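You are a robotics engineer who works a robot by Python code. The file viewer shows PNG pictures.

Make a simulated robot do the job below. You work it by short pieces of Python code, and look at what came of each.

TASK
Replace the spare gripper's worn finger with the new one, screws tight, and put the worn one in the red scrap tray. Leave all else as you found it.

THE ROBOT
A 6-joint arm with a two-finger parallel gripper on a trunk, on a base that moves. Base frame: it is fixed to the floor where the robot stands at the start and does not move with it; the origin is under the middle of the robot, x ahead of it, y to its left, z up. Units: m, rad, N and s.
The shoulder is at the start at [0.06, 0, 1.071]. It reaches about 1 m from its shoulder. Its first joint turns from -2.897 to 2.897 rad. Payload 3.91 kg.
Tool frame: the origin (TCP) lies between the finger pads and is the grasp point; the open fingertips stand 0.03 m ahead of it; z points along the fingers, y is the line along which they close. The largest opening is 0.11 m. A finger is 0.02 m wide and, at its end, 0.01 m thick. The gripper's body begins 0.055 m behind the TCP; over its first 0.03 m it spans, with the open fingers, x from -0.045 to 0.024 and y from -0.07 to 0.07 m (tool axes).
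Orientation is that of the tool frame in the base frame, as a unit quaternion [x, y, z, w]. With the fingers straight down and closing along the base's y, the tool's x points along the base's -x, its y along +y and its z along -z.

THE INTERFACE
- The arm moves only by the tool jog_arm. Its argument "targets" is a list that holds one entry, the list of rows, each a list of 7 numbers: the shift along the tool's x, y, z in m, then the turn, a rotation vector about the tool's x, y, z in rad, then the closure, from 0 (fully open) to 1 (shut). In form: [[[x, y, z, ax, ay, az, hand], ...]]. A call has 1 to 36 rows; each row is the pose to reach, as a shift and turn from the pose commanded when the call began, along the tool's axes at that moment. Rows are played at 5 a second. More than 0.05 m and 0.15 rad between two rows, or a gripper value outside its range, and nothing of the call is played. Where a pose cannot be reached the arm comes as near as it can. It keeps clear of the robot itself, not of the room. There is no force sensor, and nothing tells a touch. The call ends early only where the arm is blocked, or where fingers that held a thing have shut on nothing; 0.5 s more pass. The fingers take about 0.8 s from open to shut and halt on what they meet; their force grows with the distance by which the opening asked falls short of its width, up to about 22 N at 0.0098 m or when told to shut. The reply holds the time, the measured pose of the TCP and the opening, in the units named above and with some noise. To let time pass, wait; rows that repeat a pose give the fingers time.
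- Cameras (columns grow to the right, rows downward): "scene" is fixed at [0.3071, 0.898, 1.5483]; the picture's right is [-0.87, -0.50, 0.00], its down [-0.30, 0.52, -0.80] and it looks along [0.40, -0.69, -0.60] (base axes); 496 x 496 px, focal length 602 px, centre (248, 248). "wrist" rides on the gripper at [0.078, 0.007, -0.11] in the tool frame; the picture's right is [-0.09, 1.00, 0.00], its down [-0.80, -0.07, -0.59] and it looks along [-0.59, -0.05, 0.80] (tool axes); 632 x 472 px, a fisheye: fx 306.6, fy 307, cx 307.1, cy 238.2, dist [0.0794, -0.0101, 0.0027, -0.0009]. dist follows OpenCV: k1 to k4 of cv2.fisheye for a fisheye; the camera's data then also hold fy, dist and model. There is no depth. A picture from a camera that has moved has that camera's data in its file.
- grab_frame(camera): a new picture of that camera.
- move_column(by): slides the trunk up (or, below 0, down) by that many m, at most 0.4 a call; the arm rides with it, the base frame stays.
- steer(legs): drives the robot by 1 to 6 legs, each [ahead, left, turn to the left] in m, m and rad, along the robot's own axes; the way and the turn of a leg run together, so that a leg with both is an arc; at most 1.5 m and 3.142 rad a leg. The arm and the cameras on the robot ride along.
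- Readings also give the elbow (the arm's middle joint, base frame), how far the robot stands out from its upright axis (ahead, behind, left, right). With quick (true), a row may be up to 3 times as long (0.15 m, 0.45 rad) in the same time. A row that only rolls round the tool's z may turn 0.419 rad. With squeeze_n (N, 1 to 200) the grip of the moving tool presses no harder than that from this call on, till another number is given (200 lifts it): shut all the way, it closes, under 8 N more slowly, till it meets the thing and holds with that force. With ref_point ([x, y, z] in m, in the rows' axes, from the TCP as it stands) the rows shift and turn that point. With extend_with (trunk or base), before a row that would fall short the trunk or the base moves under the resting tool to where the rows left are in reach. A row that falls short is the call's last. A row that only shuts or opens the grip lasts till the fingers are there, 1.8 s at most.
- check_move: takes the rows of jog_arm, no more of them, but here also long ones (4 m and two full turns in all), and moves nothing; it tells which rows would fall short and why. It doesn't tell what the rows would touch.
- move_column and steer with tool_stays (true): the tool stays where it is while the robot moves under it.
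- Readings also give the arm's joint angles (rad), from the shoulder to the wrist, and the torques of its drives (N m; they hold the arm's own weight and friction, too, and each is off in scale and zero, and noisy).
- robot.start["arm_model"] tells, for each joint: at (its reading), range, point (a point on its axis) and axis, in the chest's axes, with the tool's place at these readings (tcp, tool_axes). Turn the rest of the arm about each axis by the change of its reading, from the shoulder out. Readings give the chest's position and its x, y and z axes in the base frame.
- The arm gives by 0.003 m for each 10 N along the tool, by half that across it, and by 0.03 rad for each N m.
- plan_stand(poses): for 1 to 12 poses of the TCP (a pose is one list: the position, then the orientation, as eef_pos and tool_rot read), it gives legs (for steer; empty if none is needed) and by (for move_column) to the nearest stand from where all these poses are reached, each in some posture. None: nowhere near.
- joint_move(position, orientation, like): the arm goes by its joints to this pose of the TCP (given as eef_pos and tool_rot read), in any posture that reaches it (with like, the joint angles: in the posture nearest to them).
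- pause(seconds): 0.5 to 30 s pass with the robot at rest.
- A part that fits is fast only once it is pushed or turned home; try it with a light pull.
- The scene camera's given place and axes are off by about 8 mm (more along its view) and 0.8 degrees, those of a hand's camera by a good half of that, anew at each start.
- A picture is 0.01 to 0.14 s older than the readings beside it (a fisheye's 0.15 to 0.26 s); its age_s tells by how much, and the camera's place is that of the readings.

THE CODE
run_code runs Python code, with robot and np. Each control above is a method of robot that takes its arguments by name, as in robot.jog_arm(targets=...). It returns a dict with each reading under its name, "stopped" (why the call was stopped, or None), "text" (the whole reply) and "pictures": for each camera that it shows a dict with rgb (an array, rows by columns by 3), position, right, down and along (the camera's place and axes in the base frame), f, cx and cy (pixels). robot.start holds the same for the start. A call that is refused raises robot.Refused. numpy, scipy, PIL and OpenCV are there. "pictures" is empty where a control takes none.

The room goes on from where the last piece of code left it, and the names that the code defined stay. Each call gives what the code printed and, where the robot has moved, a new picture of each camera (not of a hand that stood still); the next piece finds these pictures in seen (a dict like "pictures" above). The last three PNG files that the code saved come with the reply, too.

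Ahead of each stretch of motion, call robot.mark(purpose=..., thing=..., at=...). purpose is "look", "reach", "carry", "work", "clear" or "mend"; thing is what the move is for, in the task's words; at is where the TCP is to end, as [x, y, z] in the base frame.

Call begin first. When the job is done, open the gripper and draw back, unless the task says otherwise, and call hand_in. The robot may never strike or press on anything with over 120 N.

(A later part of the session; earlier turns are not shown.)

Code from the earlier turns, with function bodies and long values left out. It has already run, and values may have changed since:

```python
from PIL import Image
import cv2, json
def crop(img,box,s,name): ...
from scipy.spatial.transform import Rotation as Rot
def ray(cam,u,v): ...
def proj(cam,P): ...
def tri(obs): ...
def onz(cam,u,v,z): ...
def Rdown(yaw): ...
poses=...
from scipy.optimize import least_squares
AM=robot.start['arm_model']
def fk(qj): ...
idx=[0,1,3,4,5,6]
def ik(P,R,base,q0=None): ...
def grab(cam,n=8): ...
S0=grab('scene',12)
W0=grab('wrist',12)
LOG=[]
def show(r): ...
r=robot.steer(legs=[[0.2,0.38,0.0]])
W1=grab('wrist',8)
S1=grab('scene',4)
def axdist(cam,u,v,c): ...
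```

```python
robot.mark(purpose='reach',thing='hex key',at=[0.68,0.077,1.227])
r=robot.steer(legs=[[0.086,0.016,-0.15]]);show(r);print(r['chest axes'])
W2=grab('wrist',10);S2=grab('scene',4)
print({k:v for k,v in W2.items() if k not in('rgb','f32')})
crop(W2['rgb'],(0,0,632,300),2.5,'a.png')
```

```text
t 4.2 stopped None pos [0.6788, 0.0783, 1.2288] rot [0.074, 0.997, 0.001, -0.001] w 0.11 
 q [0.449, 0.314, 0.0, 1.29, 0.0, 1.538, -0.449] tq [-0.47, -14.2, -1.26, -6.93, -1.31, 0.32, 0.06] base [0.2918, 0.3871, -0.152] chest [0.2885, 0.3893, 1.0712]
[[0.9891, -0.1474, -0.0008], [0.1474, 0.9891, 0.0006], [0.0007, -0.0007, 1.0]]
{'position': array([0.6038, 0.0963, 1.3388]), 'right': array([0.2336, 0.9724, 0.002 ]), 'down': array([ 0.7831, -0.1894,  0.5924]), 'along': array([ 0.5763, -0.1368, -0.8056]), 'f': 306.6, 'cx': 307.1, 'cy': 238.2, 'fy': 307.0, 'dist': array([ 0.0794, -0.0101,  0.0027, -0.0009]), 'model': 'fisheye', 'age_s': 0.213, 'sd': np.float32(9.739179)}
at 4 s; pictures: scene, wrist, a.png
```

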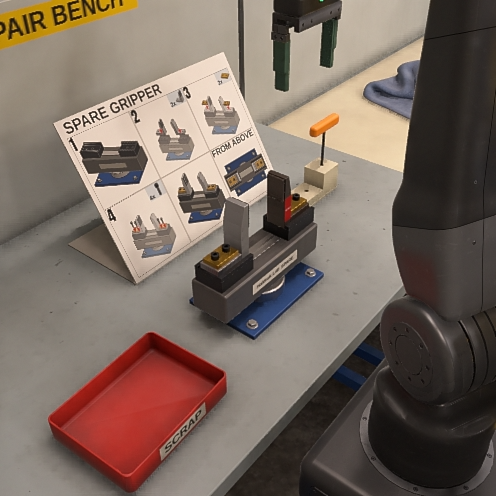

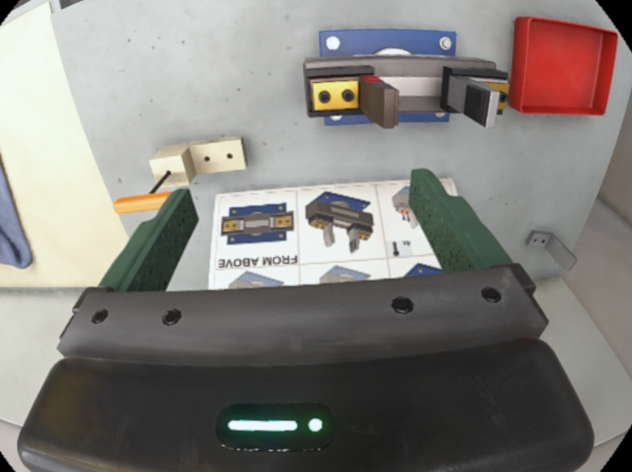

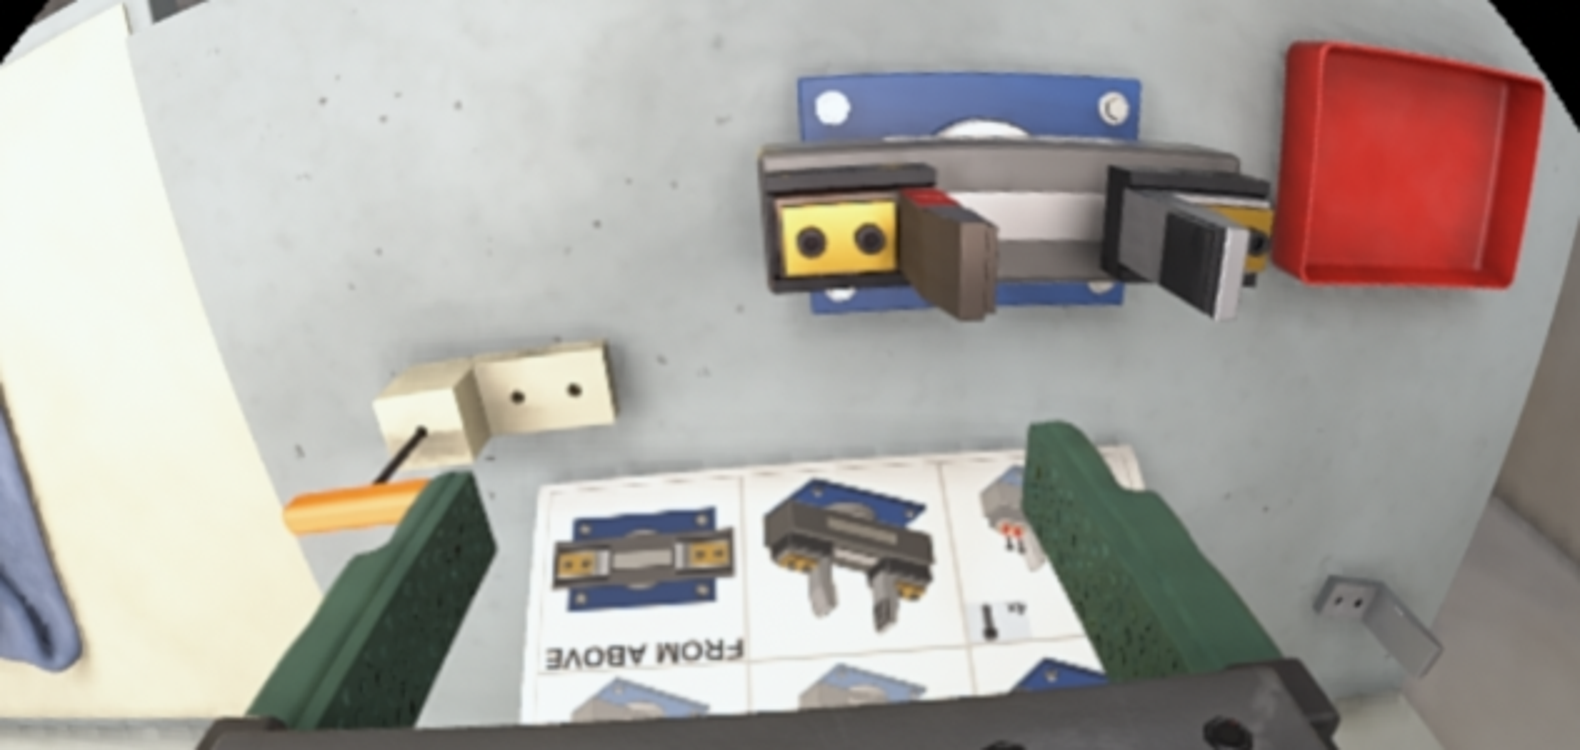

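```python
from scipy import ndimage as ndi
def blob(cam,u,v,rad=4,it=4,sign=-1,ch=None):
    g=cam['f32'].mean(2) if ch is None else cam['f32'][...,ch]
    for i in range(it):
        x0,y0=int(round(u)),int(round(v));R=int(rad+2)
        yy,xx=np.mgrid[y0-R:y0+R+1,x0-R:x0+R+1];pa=g[yy,xx];d=np.hypot(xx-u,yy-v)
        bg=np.median(pa[(d>rad)&(d<rad+2)]);w=sign*(pa-bg)*(d<=rad);m=w.max();w=np.clip(w-0.25*m,0,0.5*m)
        u,v=(w*xx).sum()/w.sum(),(w*yy).sum()/w.sum()
    return float(u),float(v)
OB={}
def add(name,view,u,v,rad=None,**k):
    if rad: u,v=blob(V[view],u,v,rad,**k)
    OB.setdefault(name,{})[view]=(u,v)
V={'W0':W0,'W1':W1,'W2':W2,'S':S0}
add('sA','W1',280.7,142.3,7,ch=0);add('sB','W1',303,143.5,7,ch=0);add('sA','W2',324,96.5,7,ch=0);add('sB','W2',348,95.5,7,ch=0)
add('h1','W0',397.6,251,3);add('h2','W0',415.3,252,3);add('h1','W1',173.4,174,3.5);add('h2','W1',194.6,174,3.5);add('h1','W2',207,158.6,3.5);add('h2','W2',229.3,155.7,3.5);add('h1','S',306.3,190.3,3)
add('n1','W0',567.3,313.7);add('n2','W0',571.3,314.5);add('n1','W2',535,240,2.5);add('n2','W2',543,240.5,2.5)
add('kh','W0',374.8,262.7);add('kh','W1',135.3,183.3);add('kh','W2',168.2,172.5);add('kh','S',321.3,164.5)
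for n,o in OB.items(): print(n,tri([(V[k],*p) for k,p in o.items() if k!='S']),{k:np.round(p,1).tolist() for k,p in o.items()})
for z in (0.868,0.872): print(onz(W2,*OB['n1']['W2'],z),onz(W2,*OB['n2']['W2'],z))
print('handle ends',tri([(W1,82,214),(W2,116,206.5)]),tri([(W1,82,214),(S0,336.3,117)]),tri([(W1,133,214.5),(S0,313,131.5)]))
crop(W2['rgb'],(295,50,415,135),10,'a.png')
crop(W2['rgb'],(510,215,590,280),10,'b.png')
```

```text
sA (array([0.6665, 0.0988, 0.9998]), [0.0021, 0.0021]) {'W1': [280.4, 142.1], 'W2': [324.1, 96.5]}
sB (array([0.6708, 0.1239, 0.9988]), [0.0021, 0.0021]) {'W1': [302.7, 143.3], 'W2': [347.7, 95.3]}
h1 (array([ 0.7352, -0.1022,  0.8846]), [0.0007, 0.0022, 0.0022]) {'W0': [397.1, 251.2], 'W1': [173.1, 173.8], 'W2': [206.5, 158.6], 'S': [306.0, 190.3]}
h2 (array([ 0.7413, -0.0646,  0.8837]), [0.0004, 0.0022, 0.0023]) {'W0': [415.0, 252.0], 'W1': [194.5, 174.0], 'W2': [229.3, 155.7]}
n1 (array([1.0712, 0.5178, 0.8622]), [0.0003, 0.0003]) {'W0': [567.3, 313.7], 'W2': [535.0, 239.8]}
n2 (array([1.0819, 0.5435, 0.861 ]), [0.0008, 0.0008]) {'W0': [571.3, 314.5], 'W2': [542.8, 240.8]}
kh (array([ 0.7267, -0.1538,  0.9231]), [0.0013, 0.0023, 0.0026]) {'W0': [374.8, 262.7], 'W1': [135.3, 183.3], 'W2': [168.2, 172.5], 'S': [321.3, 164.5]}
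[1.0651 0.5127 0.868 ] [1.0741 0.5372 0.868 ]
[1.0612 0.5092 0.872 ] [1.0701 0.5334 0.872 ]
handle ends (array([ 0.7236, -0.2021,  1.0114]), [0.0023, 0.0023]) (array([ 0.7287, -0.2092,  1.0069]), [0.0036, 0.0036]) (array([ 0.7399, -0.1191,  1.0084]), [0.0041, 0.0041])
at 4 s; pictures: a.png, b.png
```

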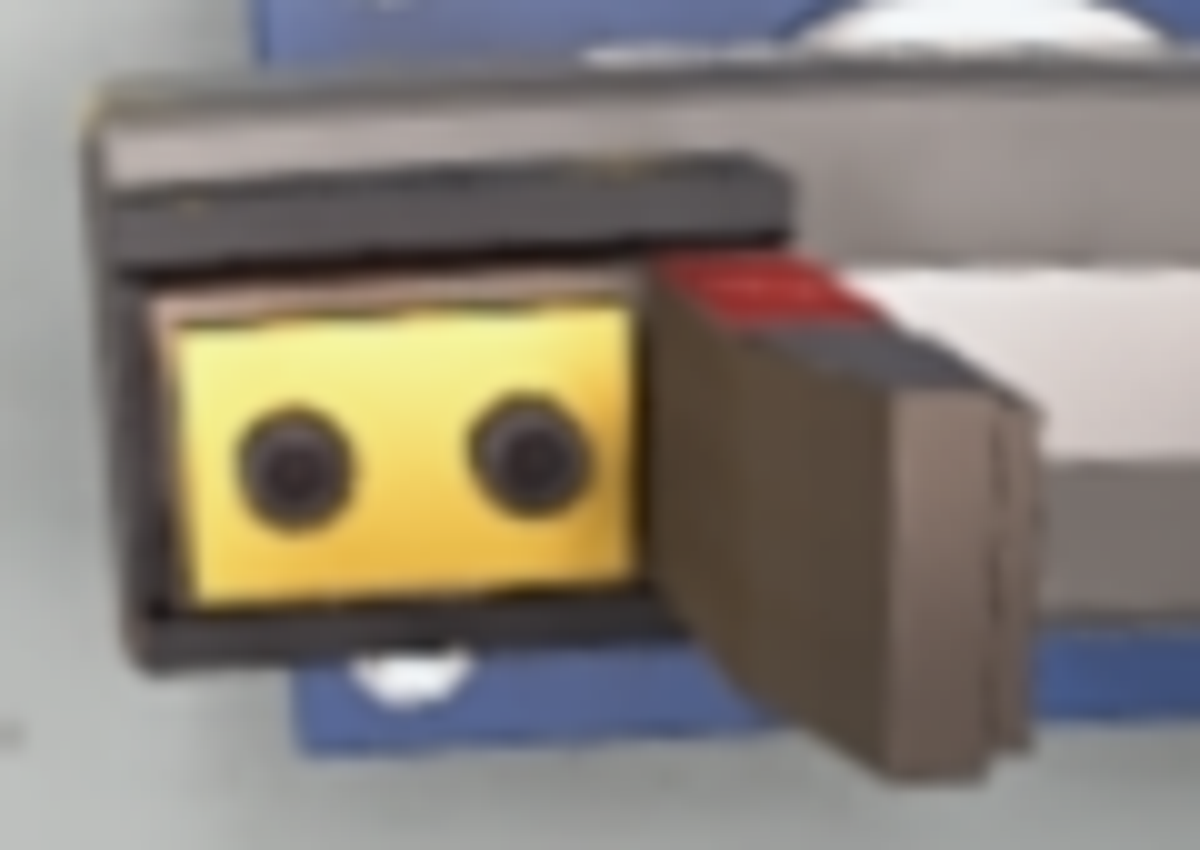

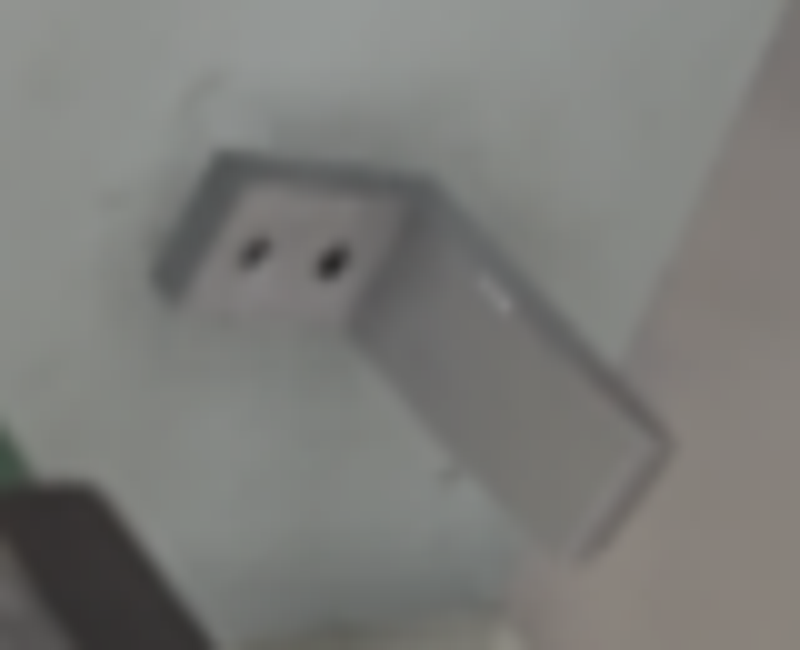

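```python
from scipy.interpolate import interp1d
C={'p':np.array([0.6778,0.0786,1.228]),'yaw':-0.148,'tilt':np.zeros(2),'w':0.11}
def Rof(yaw,tilt=(0,0)): return Rot.from_rotvec([tilt[0],tilt[1],0])*Rdown(yaw)
def cl(w): return float(np.clip(1-w/0.11,0,1))
def fkw(r):
    p,R=fk(r['joint angles']);A=np.array(r['chest axes']).T;return np.array(r['chest position'])+A@p,Rot.from_matrix(A)*R
def state(): return np.r_[C['p'],C['yaw'],C['tilt'],C['w']]
def play(states,**kw):
    global last
    R0=Rof(C['yaw'],C['tilt']);rows=[]
    for s in states:
        rv=(R0.inv()*Rof(s[3],s[4:6])).as_rotvec()
        rows.append([*map(float,R0.inv().apply(s[:3]-C['p'])),*map(float,rv),cl(s[6])])
    r=robot.jog_arm(targets=[rows],**kw)
    s=states[-1];C.update(p=np.array(s[:3]),yaw=float(s[3]),tilt=np.array(s[4:6]),w=float(s[6]))
    last=r;rep(r);return r
def rep(r):
    LOG.append({**{k:v for k,v in r.items() if k!='pictures'},'C':state()})
    pf,Rf=fkw(r);Rc=Rof(C['yaw'],C['tilt'])
    print('t',r['time'],'STOP' if r['stopped'] else '',r['stopped'] or '','cmd',C['p'].round(4),round(np.degrees(C['yaw']),1),'w',r['grip_width'],'| err mm',((r['eef_pos']-C['p'])*1e3).round(1),'fk',((pf-C['p'])*1e3).round(1),'mrad',((Rot.from_quat(r['tool_rot'])*Rc.inv()).as_rotvec()*1e3).round(0),((Rf*Rc.inv()).as_rotvec()*1e3).round(0),'\n   q',r['joint angles'],'tq',r['joint torques'],'chest',r['chest position'])
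def plan(wps,v=0.04,wv=0.13,smooth=0.25):
    S=[state()]
    for w in wps:
        s=S[-1].copy()
        if 'p' in w:s[:3]=w['p']
        if 'dp' in w:s[:3]+=w['dp']
        if 'z' in w:s[2]=w['z']
        if 'yaw' in w:s[3]=w['yaw']
        if 'tilt' in w:s[4:6]=w['tilt']
        if 'w' in w:s[6]=w['w']
        S.append(s)
    S=np.array(S);D=np.diff(S,axis=0)
    dt=np.array([max(np.linalg.norm(d[:3])/w.get('v',v),np.linalg.norm(d[3:6])/w.get('wv',wv),w.get('n',0.5)) for d,w in zip(D,wps)])
    T=np.r_[0,np.cumsum(dt)];f=interp1d(T,S,axis=0,bounds_error=False,fill_value=(S[0],S[-1]))
    h=smooth*4  # box filter half-width in rows
    n=int(np.ceil(T[-1]+2*h));ts=-h+(T[-1]+2*h)*np.arange(1,n+1)/n
    return np.array([f(t+np.linspace(-h,h,21)).mean(0) for t in ts[:-1]]+[S[-1]])
def go(*wps,v=0.04,wv=0.13,smooth=0.25,**kw):
    st=plan(list(wps),v,wv,smooth)
    for i in range(0,len(st),36):
        r=play(st[i:i+36],**kw)
        if r['stopped']: print(r['text']);break
    return r
VC={}
def snap(name,n=10):
    V[name]=grab('wrist',n);VC[name]=(state(),LOG[-1]);V['S'+name]=grab('scene',2);return V[name]
Y0=np.radians(81)
robot.mark(purpose='reach',thing='hex key',at=[0.73,-0.157,1.02])
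r=go(dict(p=[0.705,-0.03,1.15],yaw=Y0,w=0.07))
W=snap('W3');crop(W['rgb'],(0,0,632,300),2.5,'a.png')
```

```text
t 8.0   cmd [ 0.705 -0.03   1.15 ] 81.0 w 0.0698 | err mm [1.6 0.  0.9] fk [-0.3  0.4  1.4] mrad [ 3.  3. -4.] [ 1.  4. -2.] 
   q [0.586, 0.576, 0.0, 1.143, -0.002, 1.426, -2.145] tq [-0.81, -19.24, -1.06, -6.25, -1.29, 0.33, 0.08] chest [0.2886, 0.389, 1.0712]
at 8 s; pictures: scene, wrist, a.png
```

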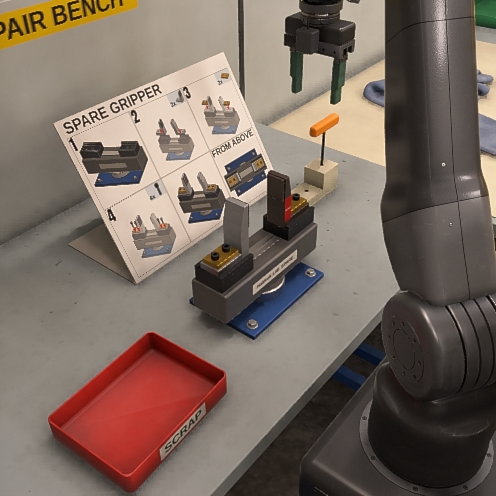

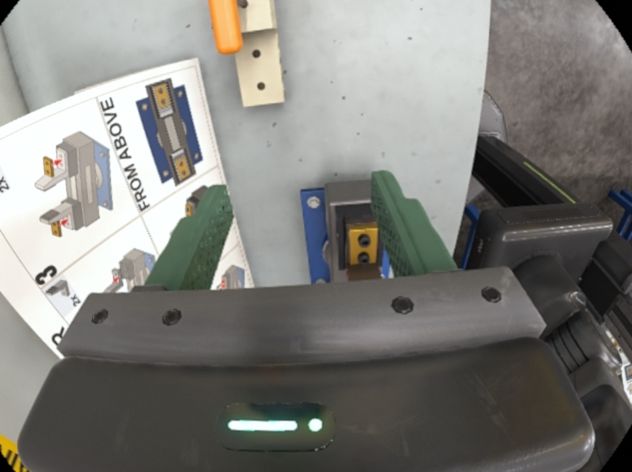

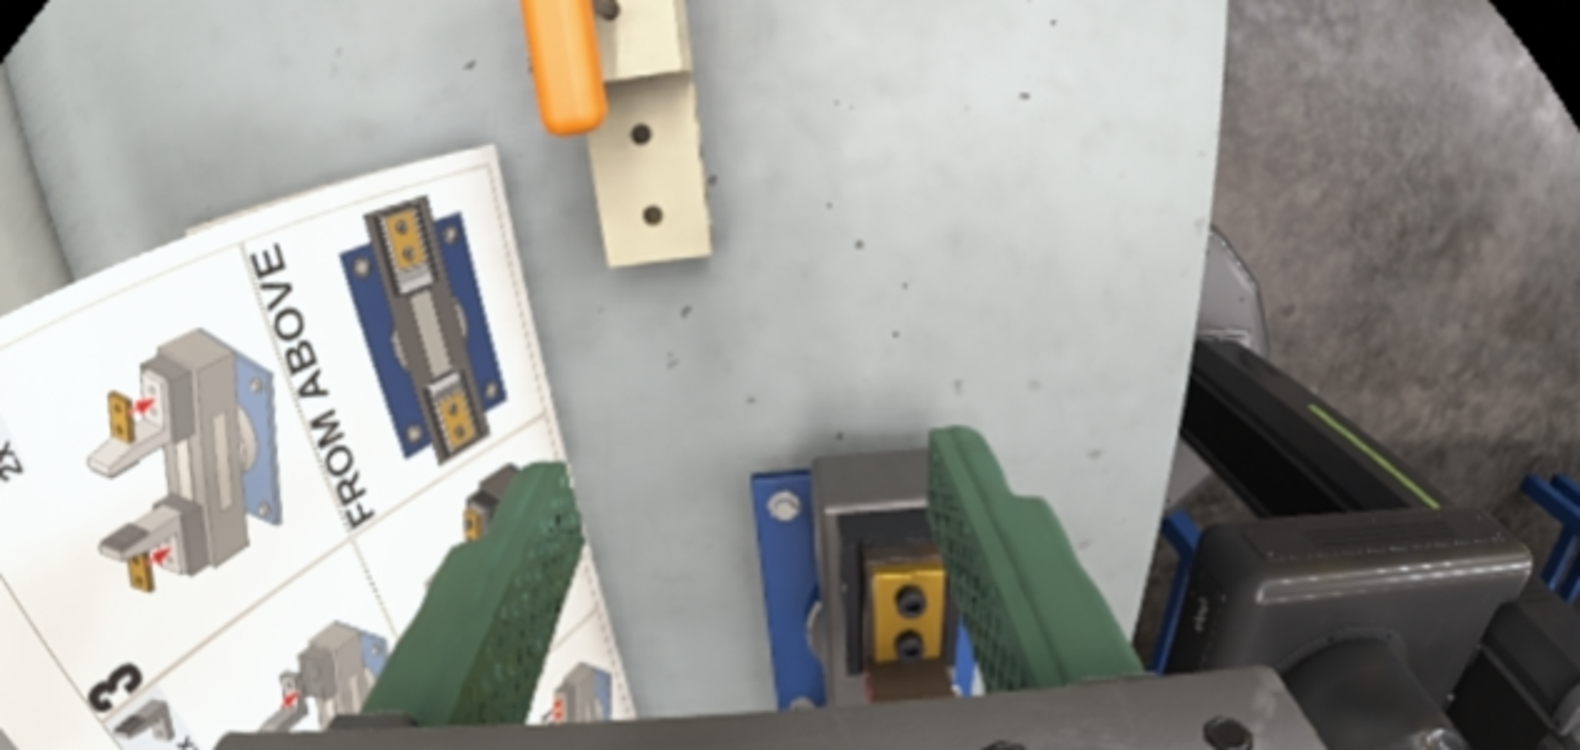

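```python
r=go(dict(p=[0.729,-0.158,1.075],w=0.05))
W=snap('W4');crop(W['rgb'],(150,0,550,300),3.5,'a.png')
crop(V['SW4']['rgb'],(260,30,380,210),6,'b.png')
```

```text
t 9.6   cmd [ 0.729 -0.158  1.075] 81.0 w 0.0512 | err mm [-0.1  1.1 -1.2] fk [-1.1 -0.1  1. ] mrad [ 0.  6. -1.] [ 2.  4. -3.] 
   q [0.707, 0.897, 0.0, 0.808, -0.002, 1.44, -2.265] tq [-0.15, -24.9, -1.04, -6.45, -1.36, 0.28, -0.02] chest [0.2891, 0.3865, 1.0719]
at 10 s; pictures: scene, wrist, a.png, b.png
```

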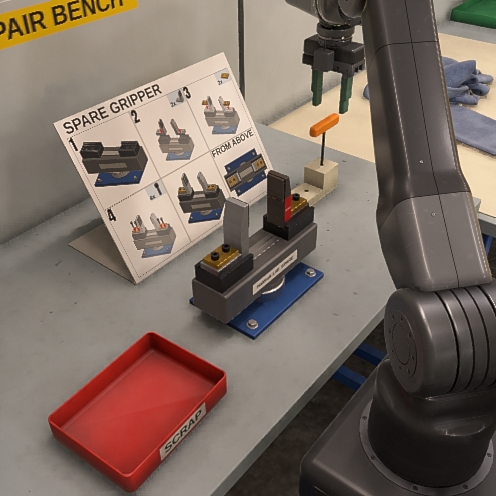

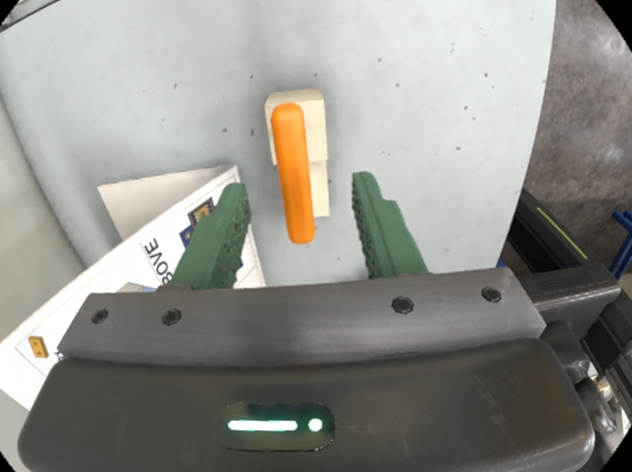

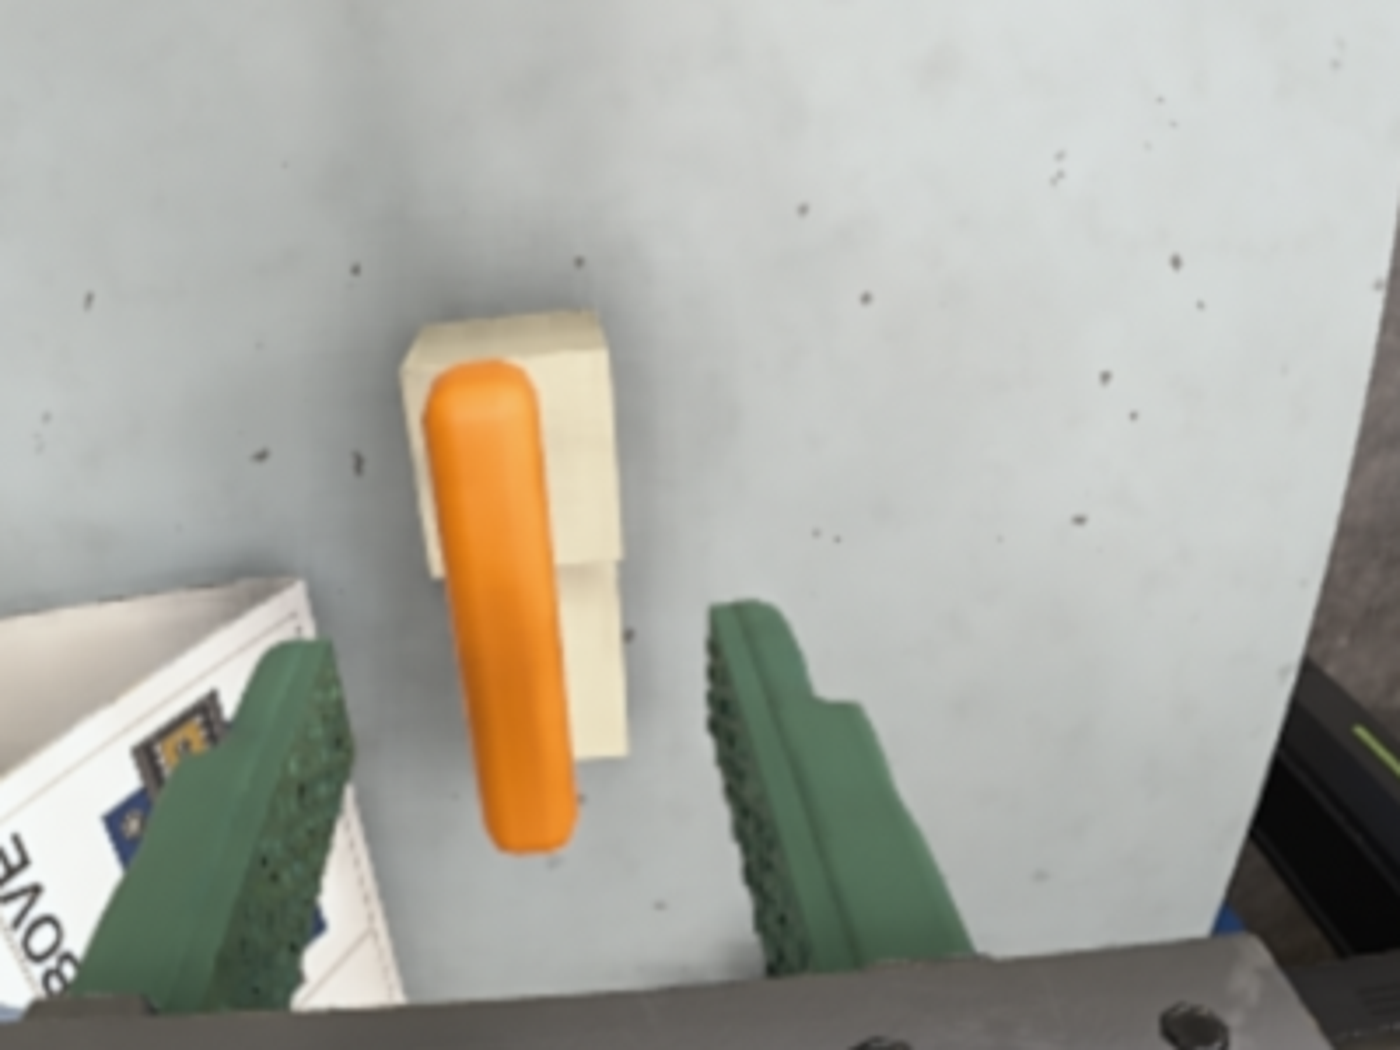

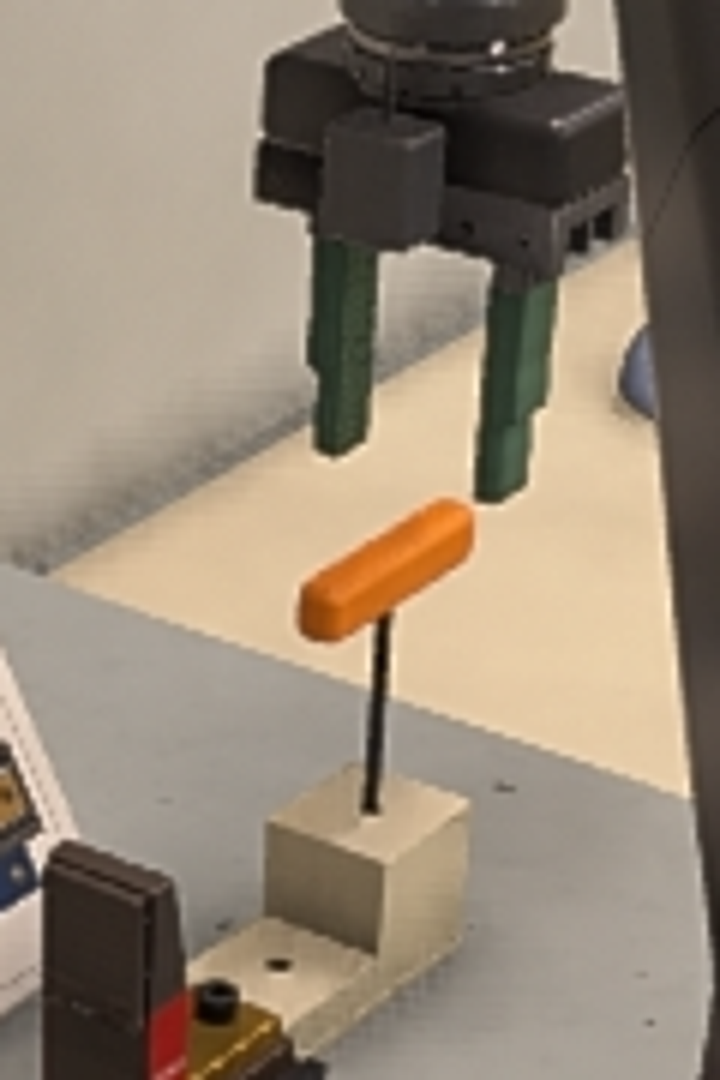

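```python
RD={'W0':robot.start,'W1':LOG[0],'W2':LOG[1],'W3':VC['W3'][1],'W4':VC['W4'][1]}
def camR(c):
    return Rot.from_matrix(np.array([c['right'],c['down'],c['along']]).T)
ts=[];Rs=[]
for k,r in RD.items():
    pf,Rf=fkw(r);Rm=Rot.concatenate([Rf,Rot.from_quat(r['tool_rot'])]).mean();pm=(pf+r['eef_pos'])/2
    ts.append(Rm.inv().apply(V[k]['position']-pm));Rs.append(Rm.inv()*camR(V[k]));print(k,ts[-1].round(4),Rs[-1].as_rotvec().round(4))
HT0=np.array([0.078,0.007,-0.11]);HR0=Rot.concatenate(Rs).mean()
def fused(k):
    r=RD[k];pf,Rf=fkw(r);Rm=Rot.concatenate([Rf,Rot.from_quat(r['tool_rot']),camR(V[k])*HR0.inv()]).mean()
    return (pf+r['eef_pos']+V[k]['position']-Rm.apply(HT0))/3,Rm
def mkcam(c,p,R):
    d=dict(c);M=R.as_matrix();d.update(position=p,right=M[:,0],down=M[:,1],along=M[:,2]);return d
def specks(c,thr=0.03):
    f=c['f32'];g=f.mean(2);bg=cv2.medianBlur(g.round().astype(np.uint8),11).astype(np.float32);d=(bg-ndi.gaussian_filter(g,0.7))/(bg+5)
    mx=(d==ndi.maximum_filter(d,5))&(d>thr);out=[]
    for v,u in zip(*np.nonzero(mx)):
        if min(u,v)<9 or u>g.shape[1]-10 or v>g.shape[0]-10: continue
        yy,xx=np.mgrid[-6:7,-6:7];ring=(np.hypot(xx,yy)>3.8)&(np.hypot(xx,yy)<6.2);pa=f[v-6:v+7,u-6:u+7][ring]
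        m=pa.mean(0)
        if pa.mean(1).std()>0.035*m.mean() or m.mean()<95 or np.ptp(m)>0.16*m.mean(): continue
        out.append((*blob(c,u,v,2.8,it=2),d[v,u]))
    return np.array(out)
import matplotlib; matplotlib.use('Agg')
```

```text
W0 [ 0.0774  0.0076 -0.1102] [-0.4814 -0.5273  1.5978]
W1 [ 0.0784  0.0084 -0.1108] [-0.4821 -0.5288  1.5986]
W2 [ 0.0763  0.007  -0.1099] [-0.482  -0.5244  1.5971]
W3 [ 0.0789  0.006  -0.1089] [-0.4817 -0.5266  1.5977]
W4 [ 0.0771  0.0066 -0.1099] [-0.4839 -0.5285  1.596 ]
Traceback (most recent call last):
  File "code12", line 25, in <module>
    import matplotlib; matplotlib.use('Agg')
    ^^^^^^^^^^^^^^^^^
ModuleNotFoundError: No module named 'matplotlib'
at 10 s; pictures: none, as the robot has not moved
```

```python
CAM={k:mkcam(V[k],fused(k)[0]+fused(k)[1].apply(HT0),fused(k)[1]*HR0) for k in RD};CAM['S']=S0
SP={k:specks(V[k]) for k in CAM}
im=np.full((1000,1400,3),255,np.uint8);cols=dict(W0=(255,0,0),W1=(0,160,0),W2=(0,0,255),W3=(255,0,255),W4=(0,180,180),S=(0,0,0))
for k in CAM:
    print(k,len(SP[k]))
    for u,v,s in SP[k]:
        P=onz(CAM[k],u,v,0.862);cv2.circle(im,(int((P[1]+0.32)*2000),int((P[0]-0.4)*2000)),int(2+s*25),cols[k],1)
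Image.fromarray(im).save('a.png')
```

```text
W0 24
W1 29
W2 37
W3 112
W4 74
S 29
at 10 s; pictures: a.png
```

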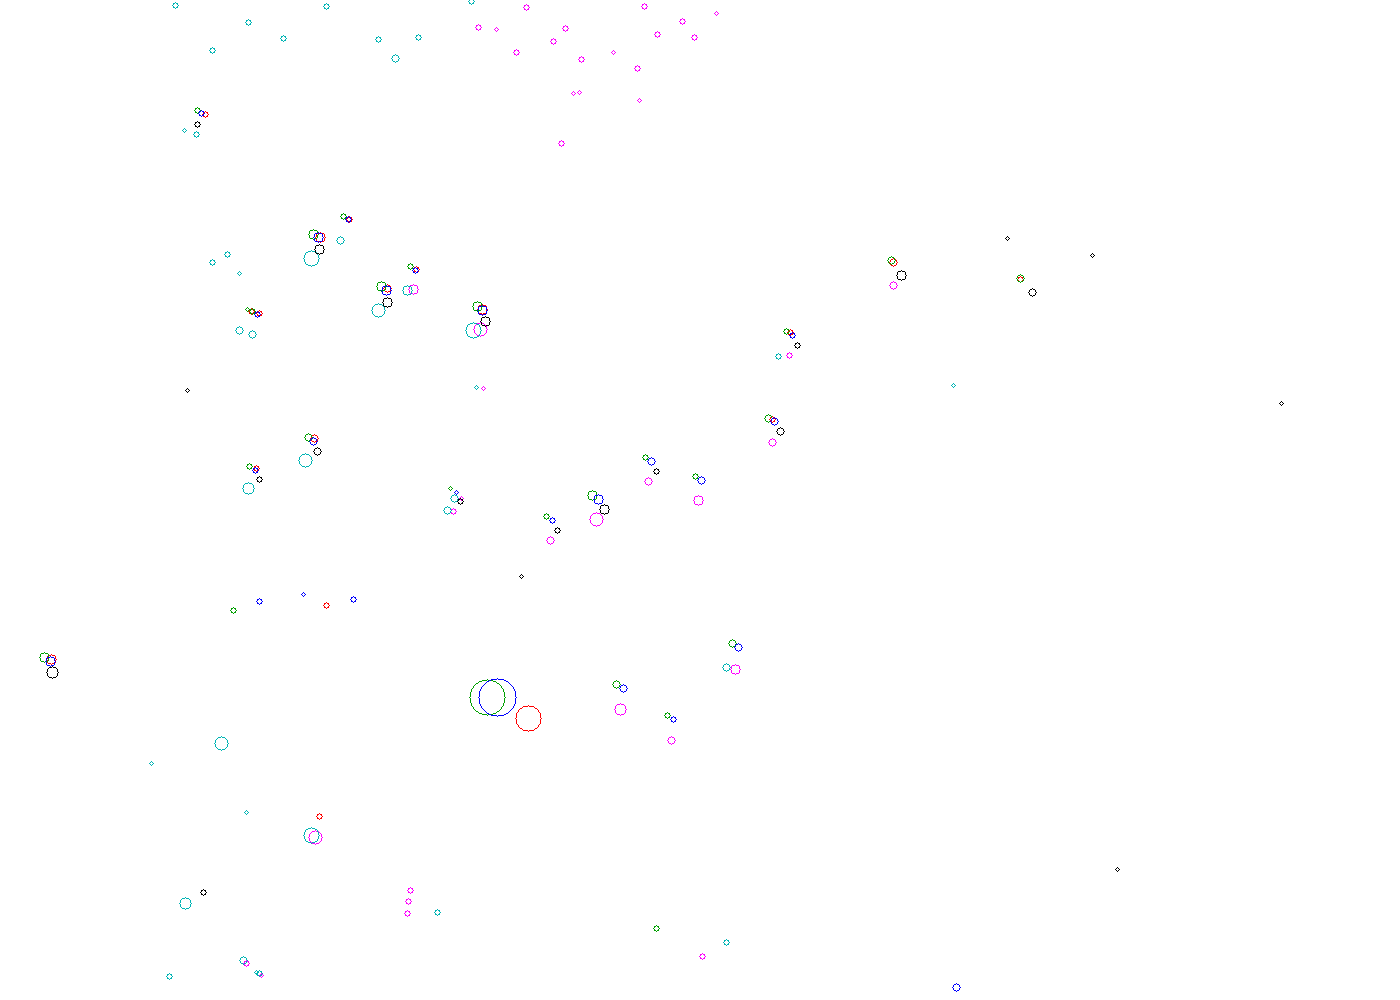

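```python
off=dict(W0=(0,0),W1=(-.002,-.003),W2=(0,0),W3=(.010,-.001),W4=(.010,-.004),S=(.005,.002))
CL=[]
for k in ['W4','W3','W2','W1','W0','S']:
    for u,v,s in sorted(SP[k].tolist(),key=lambda a:-a[2]):
        P=onz(CAM[k],u,v,0.862)[:2]-off[k]
        if 0.989*P[0]-0.149*P[1]<0.462 or P[0]>1.15 or P[1]<-0.33 or P[1]>0.68 or s>0.4: continue
        c=[c for c in CL if np.linalg.norm(c[0]-P)<0.0035]
        if c:
            if k not in c[0][1]: c[0][1][k]=(u,v)
        else: CL.append((P,{k:(u,v)}))
for i,(P,o) in enumerate(CL):
    if len(o)>=2: OB['t%d'%i]=o
print(sum(n[0]=='t' for n in OB))
add('h1','W3',256.3,53.5,5);add('h2','W3',261,86,5)
add('b1','W0',514.3,190,4.5,sign=1,ch=0);add('b1','W1',303.3,81,8,sign=1,ch=0);add('b1','W2',333,43,8,sign=1,ch=0);add('b1','S',310.5,272,6,sign=1,ch=0)
add('b2','W1',413.3,93.5,7.5,sign=1,ch=0);add('b2','W2',445.3,43,8,sign=1,ch=0);add('b2','S',252,323.7,6.5,sign=1,ch=0)
def multi(items,name,s=10,h=20):
    ims=[]
    for k,u,v in items:
        c=V[k] if isinstance(k,str) else k;x0,y0=int(u)-h,int(v)-h
        im=Image.fromarray(c['rgb']).crop((x0,y0,x0+2*h,y0+2*h)).resize((2*h*s,2*h*s),Image.BICUBIC);a=np.array(im)
        cv2.drawMarker(a,(int((u-x0+.5)*s),int((v-y0+.5)*s)),(255,0,0),cv2.MARKER_CROSS,9,1);cv2.putText(a,f'{k if isinstance(k,str) else ""} {x0},{y0}',(3,14),0,.5,(255,0,255),1);ims.append(a)
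    n=max(1,1250//(2*h*s))
    while len(ims)%n: ims.append(np.zeros_like(ims[0]))
    Image.fromarray(np.vstack([np.hstack(ims[i:i+n]) for i in range(0,len(ims),n)])).save(name)
multi([('W2',189,203),('W3',226,198),('W4',244,197),('W0',412,186),('W3',372,186),('W4',353,187)],'a.png',8,25)
```

```text
30
at 10 s; pictures: a.png
```

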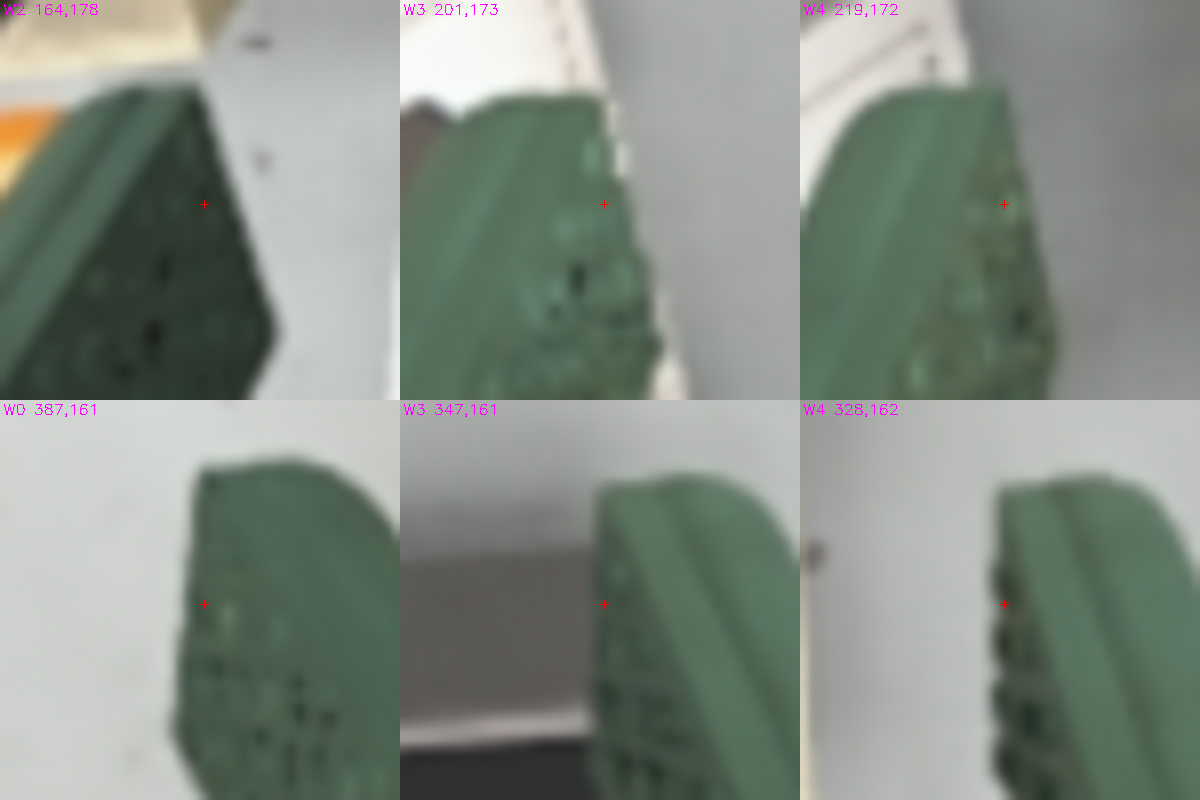

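```python
TIP=[(1,-1,.11,188.5,188.25),(-1,-1,.11,198.6,219.4),(1,1,.11,411.25,168.9),(-1,1,.11,408,202),(1,-1,.07,225.9,184.25),(1,1,.07,371.1,170.9),(1,-1,.0508,244,182.4),(1,1,.0508,352.25,172.25)]
add('sA','W3',363.5,240,8,ch=0);add('sB','W3',363,257.5,7,ch=0)
SIG=dict(kh=1.0,n1=1.0,n2=1.0,b1=.6,b2=.6,sB=.5)
PT={};TOOL={}
def BA(verbose=True):
    global HT,HR,ZT,SCAM
    views=list(RD);names=[n for n in OB if len(OB[n])>=2];F={k:fused(k) for k in views}
    P0=np.array([PT[n] if n in PT else (onz(CAM[list(OB[n])[0]],*list(OB[n].values())[0],0.862) if n[0]=='t' else tri([(CAM[k],*p) for k,p in OB[n].items()])[0]) for n in names]);ist=np.array([n[0]=='t' for n in names])
    per={k:([i for i,n in enumerate(names) if k in OB[n]]) for k in views+['S']}
    uv={k:np.array([OB[names[i]][k] for i in per[k]]) for k in per};sg={k:np.array([SIG.get(names[i],.25) for i in per[k]])[:,None] for k in per}
    def unpack(x):
        ht=HT0+x[0:3];hr=HR0*Rot.from_rotvec(x[3:6]);cams={'S':mkcam(S0,S0['position']+x[6:9],camR(S0)*Rot.from_rotvec(x[9:12]))};T={}
        for j,k in enumerate(views):
            y=x[16+6*j:22+6*j];p=F[k][0]+y[:3];R=Rot.from_rotvec(y[3:])*F[k][1];T[k]=(p,R);cams[k]=mkcam(V[k],p+R.apply(ht),R*hr)
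        return ht,hr,cams,T,P0+x[16+6*len(views):].reshape(-1,3)
    def res(x,parts=False):
        ht,hr,cams,T,P=unpack(x);o={}
        for k in per:
            if len(per[k]):
                e=(proj(cams[k],P[per[k]])-uv[k])/sg[k];n=np.linalg.norm(e,axis=1,keepdims=True);o[k]=(e/np.sqrt(np.sqrt(1+(n/2)**2))).ravel()
        c=mkcam(W0,ht,hr);Tp=np.array(TIP)
        o['tip']=((proj(c,np.c_[Tp[:,0]*(.01+x[13]),Tp[:,1]*(Tp[:,2]/2+x[15]),np.full(len(Tp),.03+x[14])])-Tp[:,3:])/0.7).ravel()
        o['z']=(P[ist,2]-0.862-x[12])/0.0001
        o['pr']=np.r_[x[:3]/.004,x[3:6]/.008,x[6:9]/.01,x[9:12]/.014,x[13]/.001,x[14]/.0007,x[15]/.0005]
        o['pose']=(x[16:16+6*len(views)].reshape(-1,6)/([.0007]*3+[.0013]*3)).ravel()
        return o if parts else np.concatenate(list(o.values()))
    s=least_squares(res,np.zeros(16+6*len(views)+3*len(names)),x_scale=1e-3,diff_step=None,max_nfev=25)
    HT,HR,cams,T,P=unpack(s.x);CAM.update(cams);TOOL.update(T);PT.update(dict(zip(names,P)));ZT=0.862+s.x[12];SCAM=cams['S']
    sd=np.sqrt(np.diag(np.linalg.pinv(s.jac.T@s.jac)))
    if verbose:
        print('x',(s.x[:16]*1e3).round(1),'\nsd',(sd[:16]*1e3).round(1),'ZT',ZT)
        print({k:round(float(np.sqrt(np.mean(v**2))),2) for k,v in res(s.x,True).items()})
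        for j,k in enumerate(views): print(k,(s.x[16+6*j:22+6*j]*1e3).round(1), 'vs cmd' if k in VC else '',(np.r_[T[k][0]-VC[k][0][:3],(T[k][1]*Rof(VC[k][0][3],VC[k][0][4:6]).inv()).as_rotvec()]*1e3).round(1) if k in VC else '')
        for n in names:
            if n[0]!='t': print(n,PT[n].round(4))
BA()
```

```text
x [-5.3  2.6  4.8 -3.7  3.9  4.8 -1.9 -3.6 -0.9 -1.5 -4.6  9.2 -3.1 -0.5
 -0.1  0.9] 
sd [0.5 0.3 1.  1.3 1.3 1.5 2.7 2.3 3.3 1.9 2.3 2.2 1.2 0.2 0.7 0.3] ZT 0.8588911393834316
{'W0': 0.48, 'W1': 0.48, 'W2': 0.36, 'W3': 0.37, 'W4': 0.64, 'S': 0.71, 'tip': 0.39, 'z': 0.09, 'pr': 0.75, 'pose': 0.96}
W0 [ 0.1 -0.2 -0.3  0.1  0.6 -0.2]  
W1 [ 1.3  1.3  1.1 -0.2 -0.2  0.4]  
W2 [-1.2 -0.5  0.1 -0.3  0.1 -0.5]  
W3 [-0.1 -1.5 -1.2 -1.3  0.2  1. ] vs cmd [ 0.9 -1.7 -0.4  0.7  3.7 -2.3]
W4 [-0.2  1.   0.4  1.8  0.1 -0.4] vs cmd [-0.6  1.8  0.3  3.9  4.9 -2.5]
sA [0.6728 0.1026 0.9972]
sB [0.6768 0.1277 0.9981]
h1 [ 0.7423 -0.0974  0.881 ]
h2 [ 0.7482 -0.0598  0.8807]
n1 [1.0698 0.512  0.8704]
n2 [1.08   0.537  0.8696]
kh [ 0.7335 -0.1493  0.9192]
b1 [0.6238 0.1325 0.871 ]
b2 [0.6496 0.2945 0.8713]
at 10 s; pictures: none, as the robot has not moved
```

```python
def contour(score,box,level,up=6,pick=None):
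    x0,y0,x1,y1=box;s=cv2.resize(score[y0:y1,x0:x1].astype(np.float32),None,fx=up,fy=up,interpolation=cv2.INTER_CUBIC)
    cs,_=cv2.findContours((s>level).astype(np.uint8),cv2.RETR_EXTERNAL,cv2.CHAIN_APPROX_NONE);c=max(cs,key=cv2.contourArea)[:,0,:].astype(float)
    ok=(c[:,0]>up)&(c[:,1]>up)&(c[:,0]<s.shape[1]-up)&(c[:,1]<s.shape[0]-up)
    return ((c[ok]+.5)/up-.5+[x0,y0])[::up]
def rays(cam,uv): return np.array([ray(cam,u,v)[1] for u,v in uv])
def orange(c): f=c['f32'];return f[...,0]-f[...,2]
def raybox(o,D,p,R,half):
    ol=R.inv().apply(o-p);Dl=R.inv().apply(D);t0=-(Dl@ol);lo,hi=t0-.08,t0+.08
    def sd(t):
        q=np.abs(ol+t[:,None]*Dl)-half;return np.linalg.norm(np.maximum(q,0),axis=1)+np.minimum(q.max(1),0)
    for i in range(45):
        a=lo+(hi-lo)*.382;b=lo+(hi-lo)*.618;m=sd(a)<sd(b);hi=np.where(m,b,hi);lo=np.where(m,lo,a)
    return sd((lo+hi)/2),(lo+hi)/2
HC={}
for k,box in dict(W1=(70,195,145,230),W2=(105,185,152,222),W3=(195,0,255,65),W4=(255,95,330,255),S=(300,105,345,142)).items():
    s=orange(V[k]);x0,y0,x1,y1=box;mx=np.percentile(s[y0:y1,x0:x1],90);bg=np.percentile(s[y0:y1,x0:x1],35);HC[k]=contour(s,box,(mx+bg)/2);print(k,mx,bg,len(HC[k]))
def darkline(c,a,b,n=12,hw=5):
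    g=c['f32'].mean(2);a=np.array(a,float);b=np.array(b,float);d=(b-a)/np.linalg.norm(b-a);nn=np.array([-d[1],d[0]]);out=[];s=np.arange(-hw,hw+.01,.25)
    for t in np.linspace(0,1,n):
        p=a+t*(b-a);q=p+s[:,None]*nn;pr=ndi.map_coordinates(g,[q[:,1],q[:,0]],order=1);bg=np.linspace(pr[:4].mean(),pr[-4:].mean(),len(s));w=1-pr/bg;w=np.clip(w-.3*w.max(),0,None);out.append(p+nn*(w@s)/w.sum())
    return np.array(out)
SH={k:darkline(V[k],a,b) for k,(a,b) in dict(W0=((375.7,265),(378.3,275)),W1=((132,186.5),(119,201.5)),W2=((165,176),(153,189.5)),S=((321.7,161),(323.4,137))).items()}
def fitkey():
    HD={k:rays(CAM[k],HC[k]) for k in HC};SD={k:rays(CAM[k],SH[k]) for k in SH}
    def f(x):
        p=x[:3];R=Rof(x[3],x[4:6]);o=[]
        for k in HD:
            d,t=raybox(CAM[k]['position'],HD[k],p,R,x[6:9]-x[9]);o.append((d-x[9])/t*CAM[k]['f']*np.sqrt(30/len(d)))
        ax=R.apply([0,0,1])
        for k in SD:
            n=np.cross(SD[k],ax);n/=np.linalg.norm(n,axis=1,keepdims=True);o.append(n@(p-CAM[k]['position'])/np.linalg.norm(p-CAM[k]['position'])*CAM[k]['f'])
        return np.concatenate(o)
    s=least_squares(f,[.734,-.155,1.005,Y0,0,0,.045,.008,.01,.004],loss='soft_l1',f_scale=.2,diff_step=1e-5,x_scale=[1e-3]*3+[1e-2]*3+[1e-3]*4);print(s.x.round(4),np.degrees(s.x[3:6]),np.std(s.fun));return s.x
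KEY0=fitkey();R=Rof(KEY0[3],KEY0[4:6])
for L in (0.085,0.13): print(KEY0[:3]+R.apply([0,0,L]))
```

```text
W1 158.72495 8.674995 130
W2 132.4 5.300003 83
W3 167.79999 26.965002 122
W4 190.09999 6.099991 313
S 177.58334 62.41667 70
[ 7.3320e-01 -1.4930e-01  1.0112e+00  1.4149e+00  4.0000e-04 -1.0300e-02
  4.4700e-02  8.8000e-03  1.1100e-02  6.7000e-03] [ 8.10657687e+01  2.49510216e-02 -5.92180485e-01] 0.1412264488695114
[ 0.73406242 -0.149234    0.92620489]
[ 0.7345275 -0.1492144  0.8812073]
at 10 s; pictures: none, as the robot has not moved
```

```python
def c2(x0,y0,s,X,Y): return (x0+X/s-.5,y0+Y/s-.5)
w1=lambda X,Y:c2(255,85,9,X,Y);w2=lambda X,Y:c2(295,50,10,X,Y);s0=lambda X,Y:c2(250,100,7,X,Y)
TH=np.radians(-9.0);EX=np.array([np.cos(TH),np.sin(TH),0]);EY=np.array([-np.sin(TH),np.cos(TH),0])
def loc(P): d=np.array(P)-PT['sA'];return np.array([d@EX*1e3,d@EY*1e3,P[2]*1e3]).round(1)
for n,o in dict(top_near_back=[('W1',w1(668,603)),('W2',w2(893,388)),('S',s0(272,538))],top_far_back=[('W1',w1(632,910)),('W2',w2(885,783)),('S',s0(143,490))],top_near_pad=[('W1',w1(785,612)),('W2',w2(1043,412)),('S',s0(240,562))],
   pl_near_out=[('W1',w1(145,386)),('W2',w2(177,335)),('S',s0(396,697))],pl_far_out=[('W1',w1(135,618)),('W2',w2(192,605))],pl_near_in=[('W1',w1(533,405)),('W2',w2(632,303))],pl_far_in=[('W1',w1(517,635)),('W2',w2(638,577))]).items():
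    P,e=tri([(CAM[k],*p) for k,p in o]);print(n,loc(P),e)
```

```text
top_near_back [ -17.4   48.5 1065.6] [0.0001, 0.0002, 0.0003]
top_far_back [  18.4   48.6 1065.1] [0.0004, 0.0003, 0.0007]
top_near_pad [ -16.5   61.  1065.2] [0.0008, 0.0015, 0.0007]
pl_near_out [-14.6 -11.5 991.9] [0.0009, 0.0003, 0.0007]
pl_far_out [ 13.9 -12.1 997.9] [0.0002, 0.0002]
pl_near_in [-15.1  37.2 990.8] [0.0005, 0.0005]
pl_far_in [ 14.8  37.  993.9] [0.0001, 0.0001]
at 10 s; pictures: none, as the robot has not moved
```

```python
robot.mark(purpose='reach',thing='hex key',at=[0.7338,-0.151,0.983])
r=go(dict(p=[0.7338,-0.151,1.04],tilt=(-.003,-.004),yaw=np.radians(81.2)),dict(z=0.983,w=0.03),v=0.025)
W=snap('W5');RD['W5']=LOG[-1]
def TC(): return mkcam(W0,HT,HR)
def keyinhand(W,box=(230,20,380,300),vmax=278,x0=None):
    s=orange(W);mx=np.percentile(s[box[1]:box[3],box[0]:box[2]],88);uv=contour(s,box,mx/2);uv=uv[uv[:,1]<vmax];D=rays(TC(),uv)
    def f(x):
        d,t=raybox(HT,D,x[:3],Rot.from_rotvec(x[3:6]),KEY0[6:9]-KEY0[9]);return np.r_[(d-KEY0[9])/t*307,x[3]/.01]
    s=least_squares(f,[0,0,-.028,0,0,0],loss='soft_l1',f_scale=.3,x_scale=[1e-3]*3+[1e-2]*3);print('key in hand mm/mrad',(s.x*1e3).round(1),'rms',s.fun.std().round(2),len(uv));return s.x
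keyinhand(W)
crop(W['rgb'],(150,0,550,300),3,'a.png')
```

```text
t 11.8   cmd [ 0.7338 -0.151   0.983 ] 81.2 w 0.0288 | err mm [ 0.4 -0.4 -1. ] fk [-1.2  0.   1.2] mrad [1. 3. 1.] [ 1.  2. -2.] 
   q [0.695, 0.972, 0.0, 0.934, 0.0, 1.232, -2.258] tq [-0.24, -24.85, -1.2, -6.41, -1.15, 0.34, 0.06] chest [0.2892, 0.3865, 1.0719]
key in hand mm/mrad [  3.1   0.  -14.5   3.2 502.2  21. ] rms 2.35 314
at 12 s; pictures: scene, wrist, a.png
```

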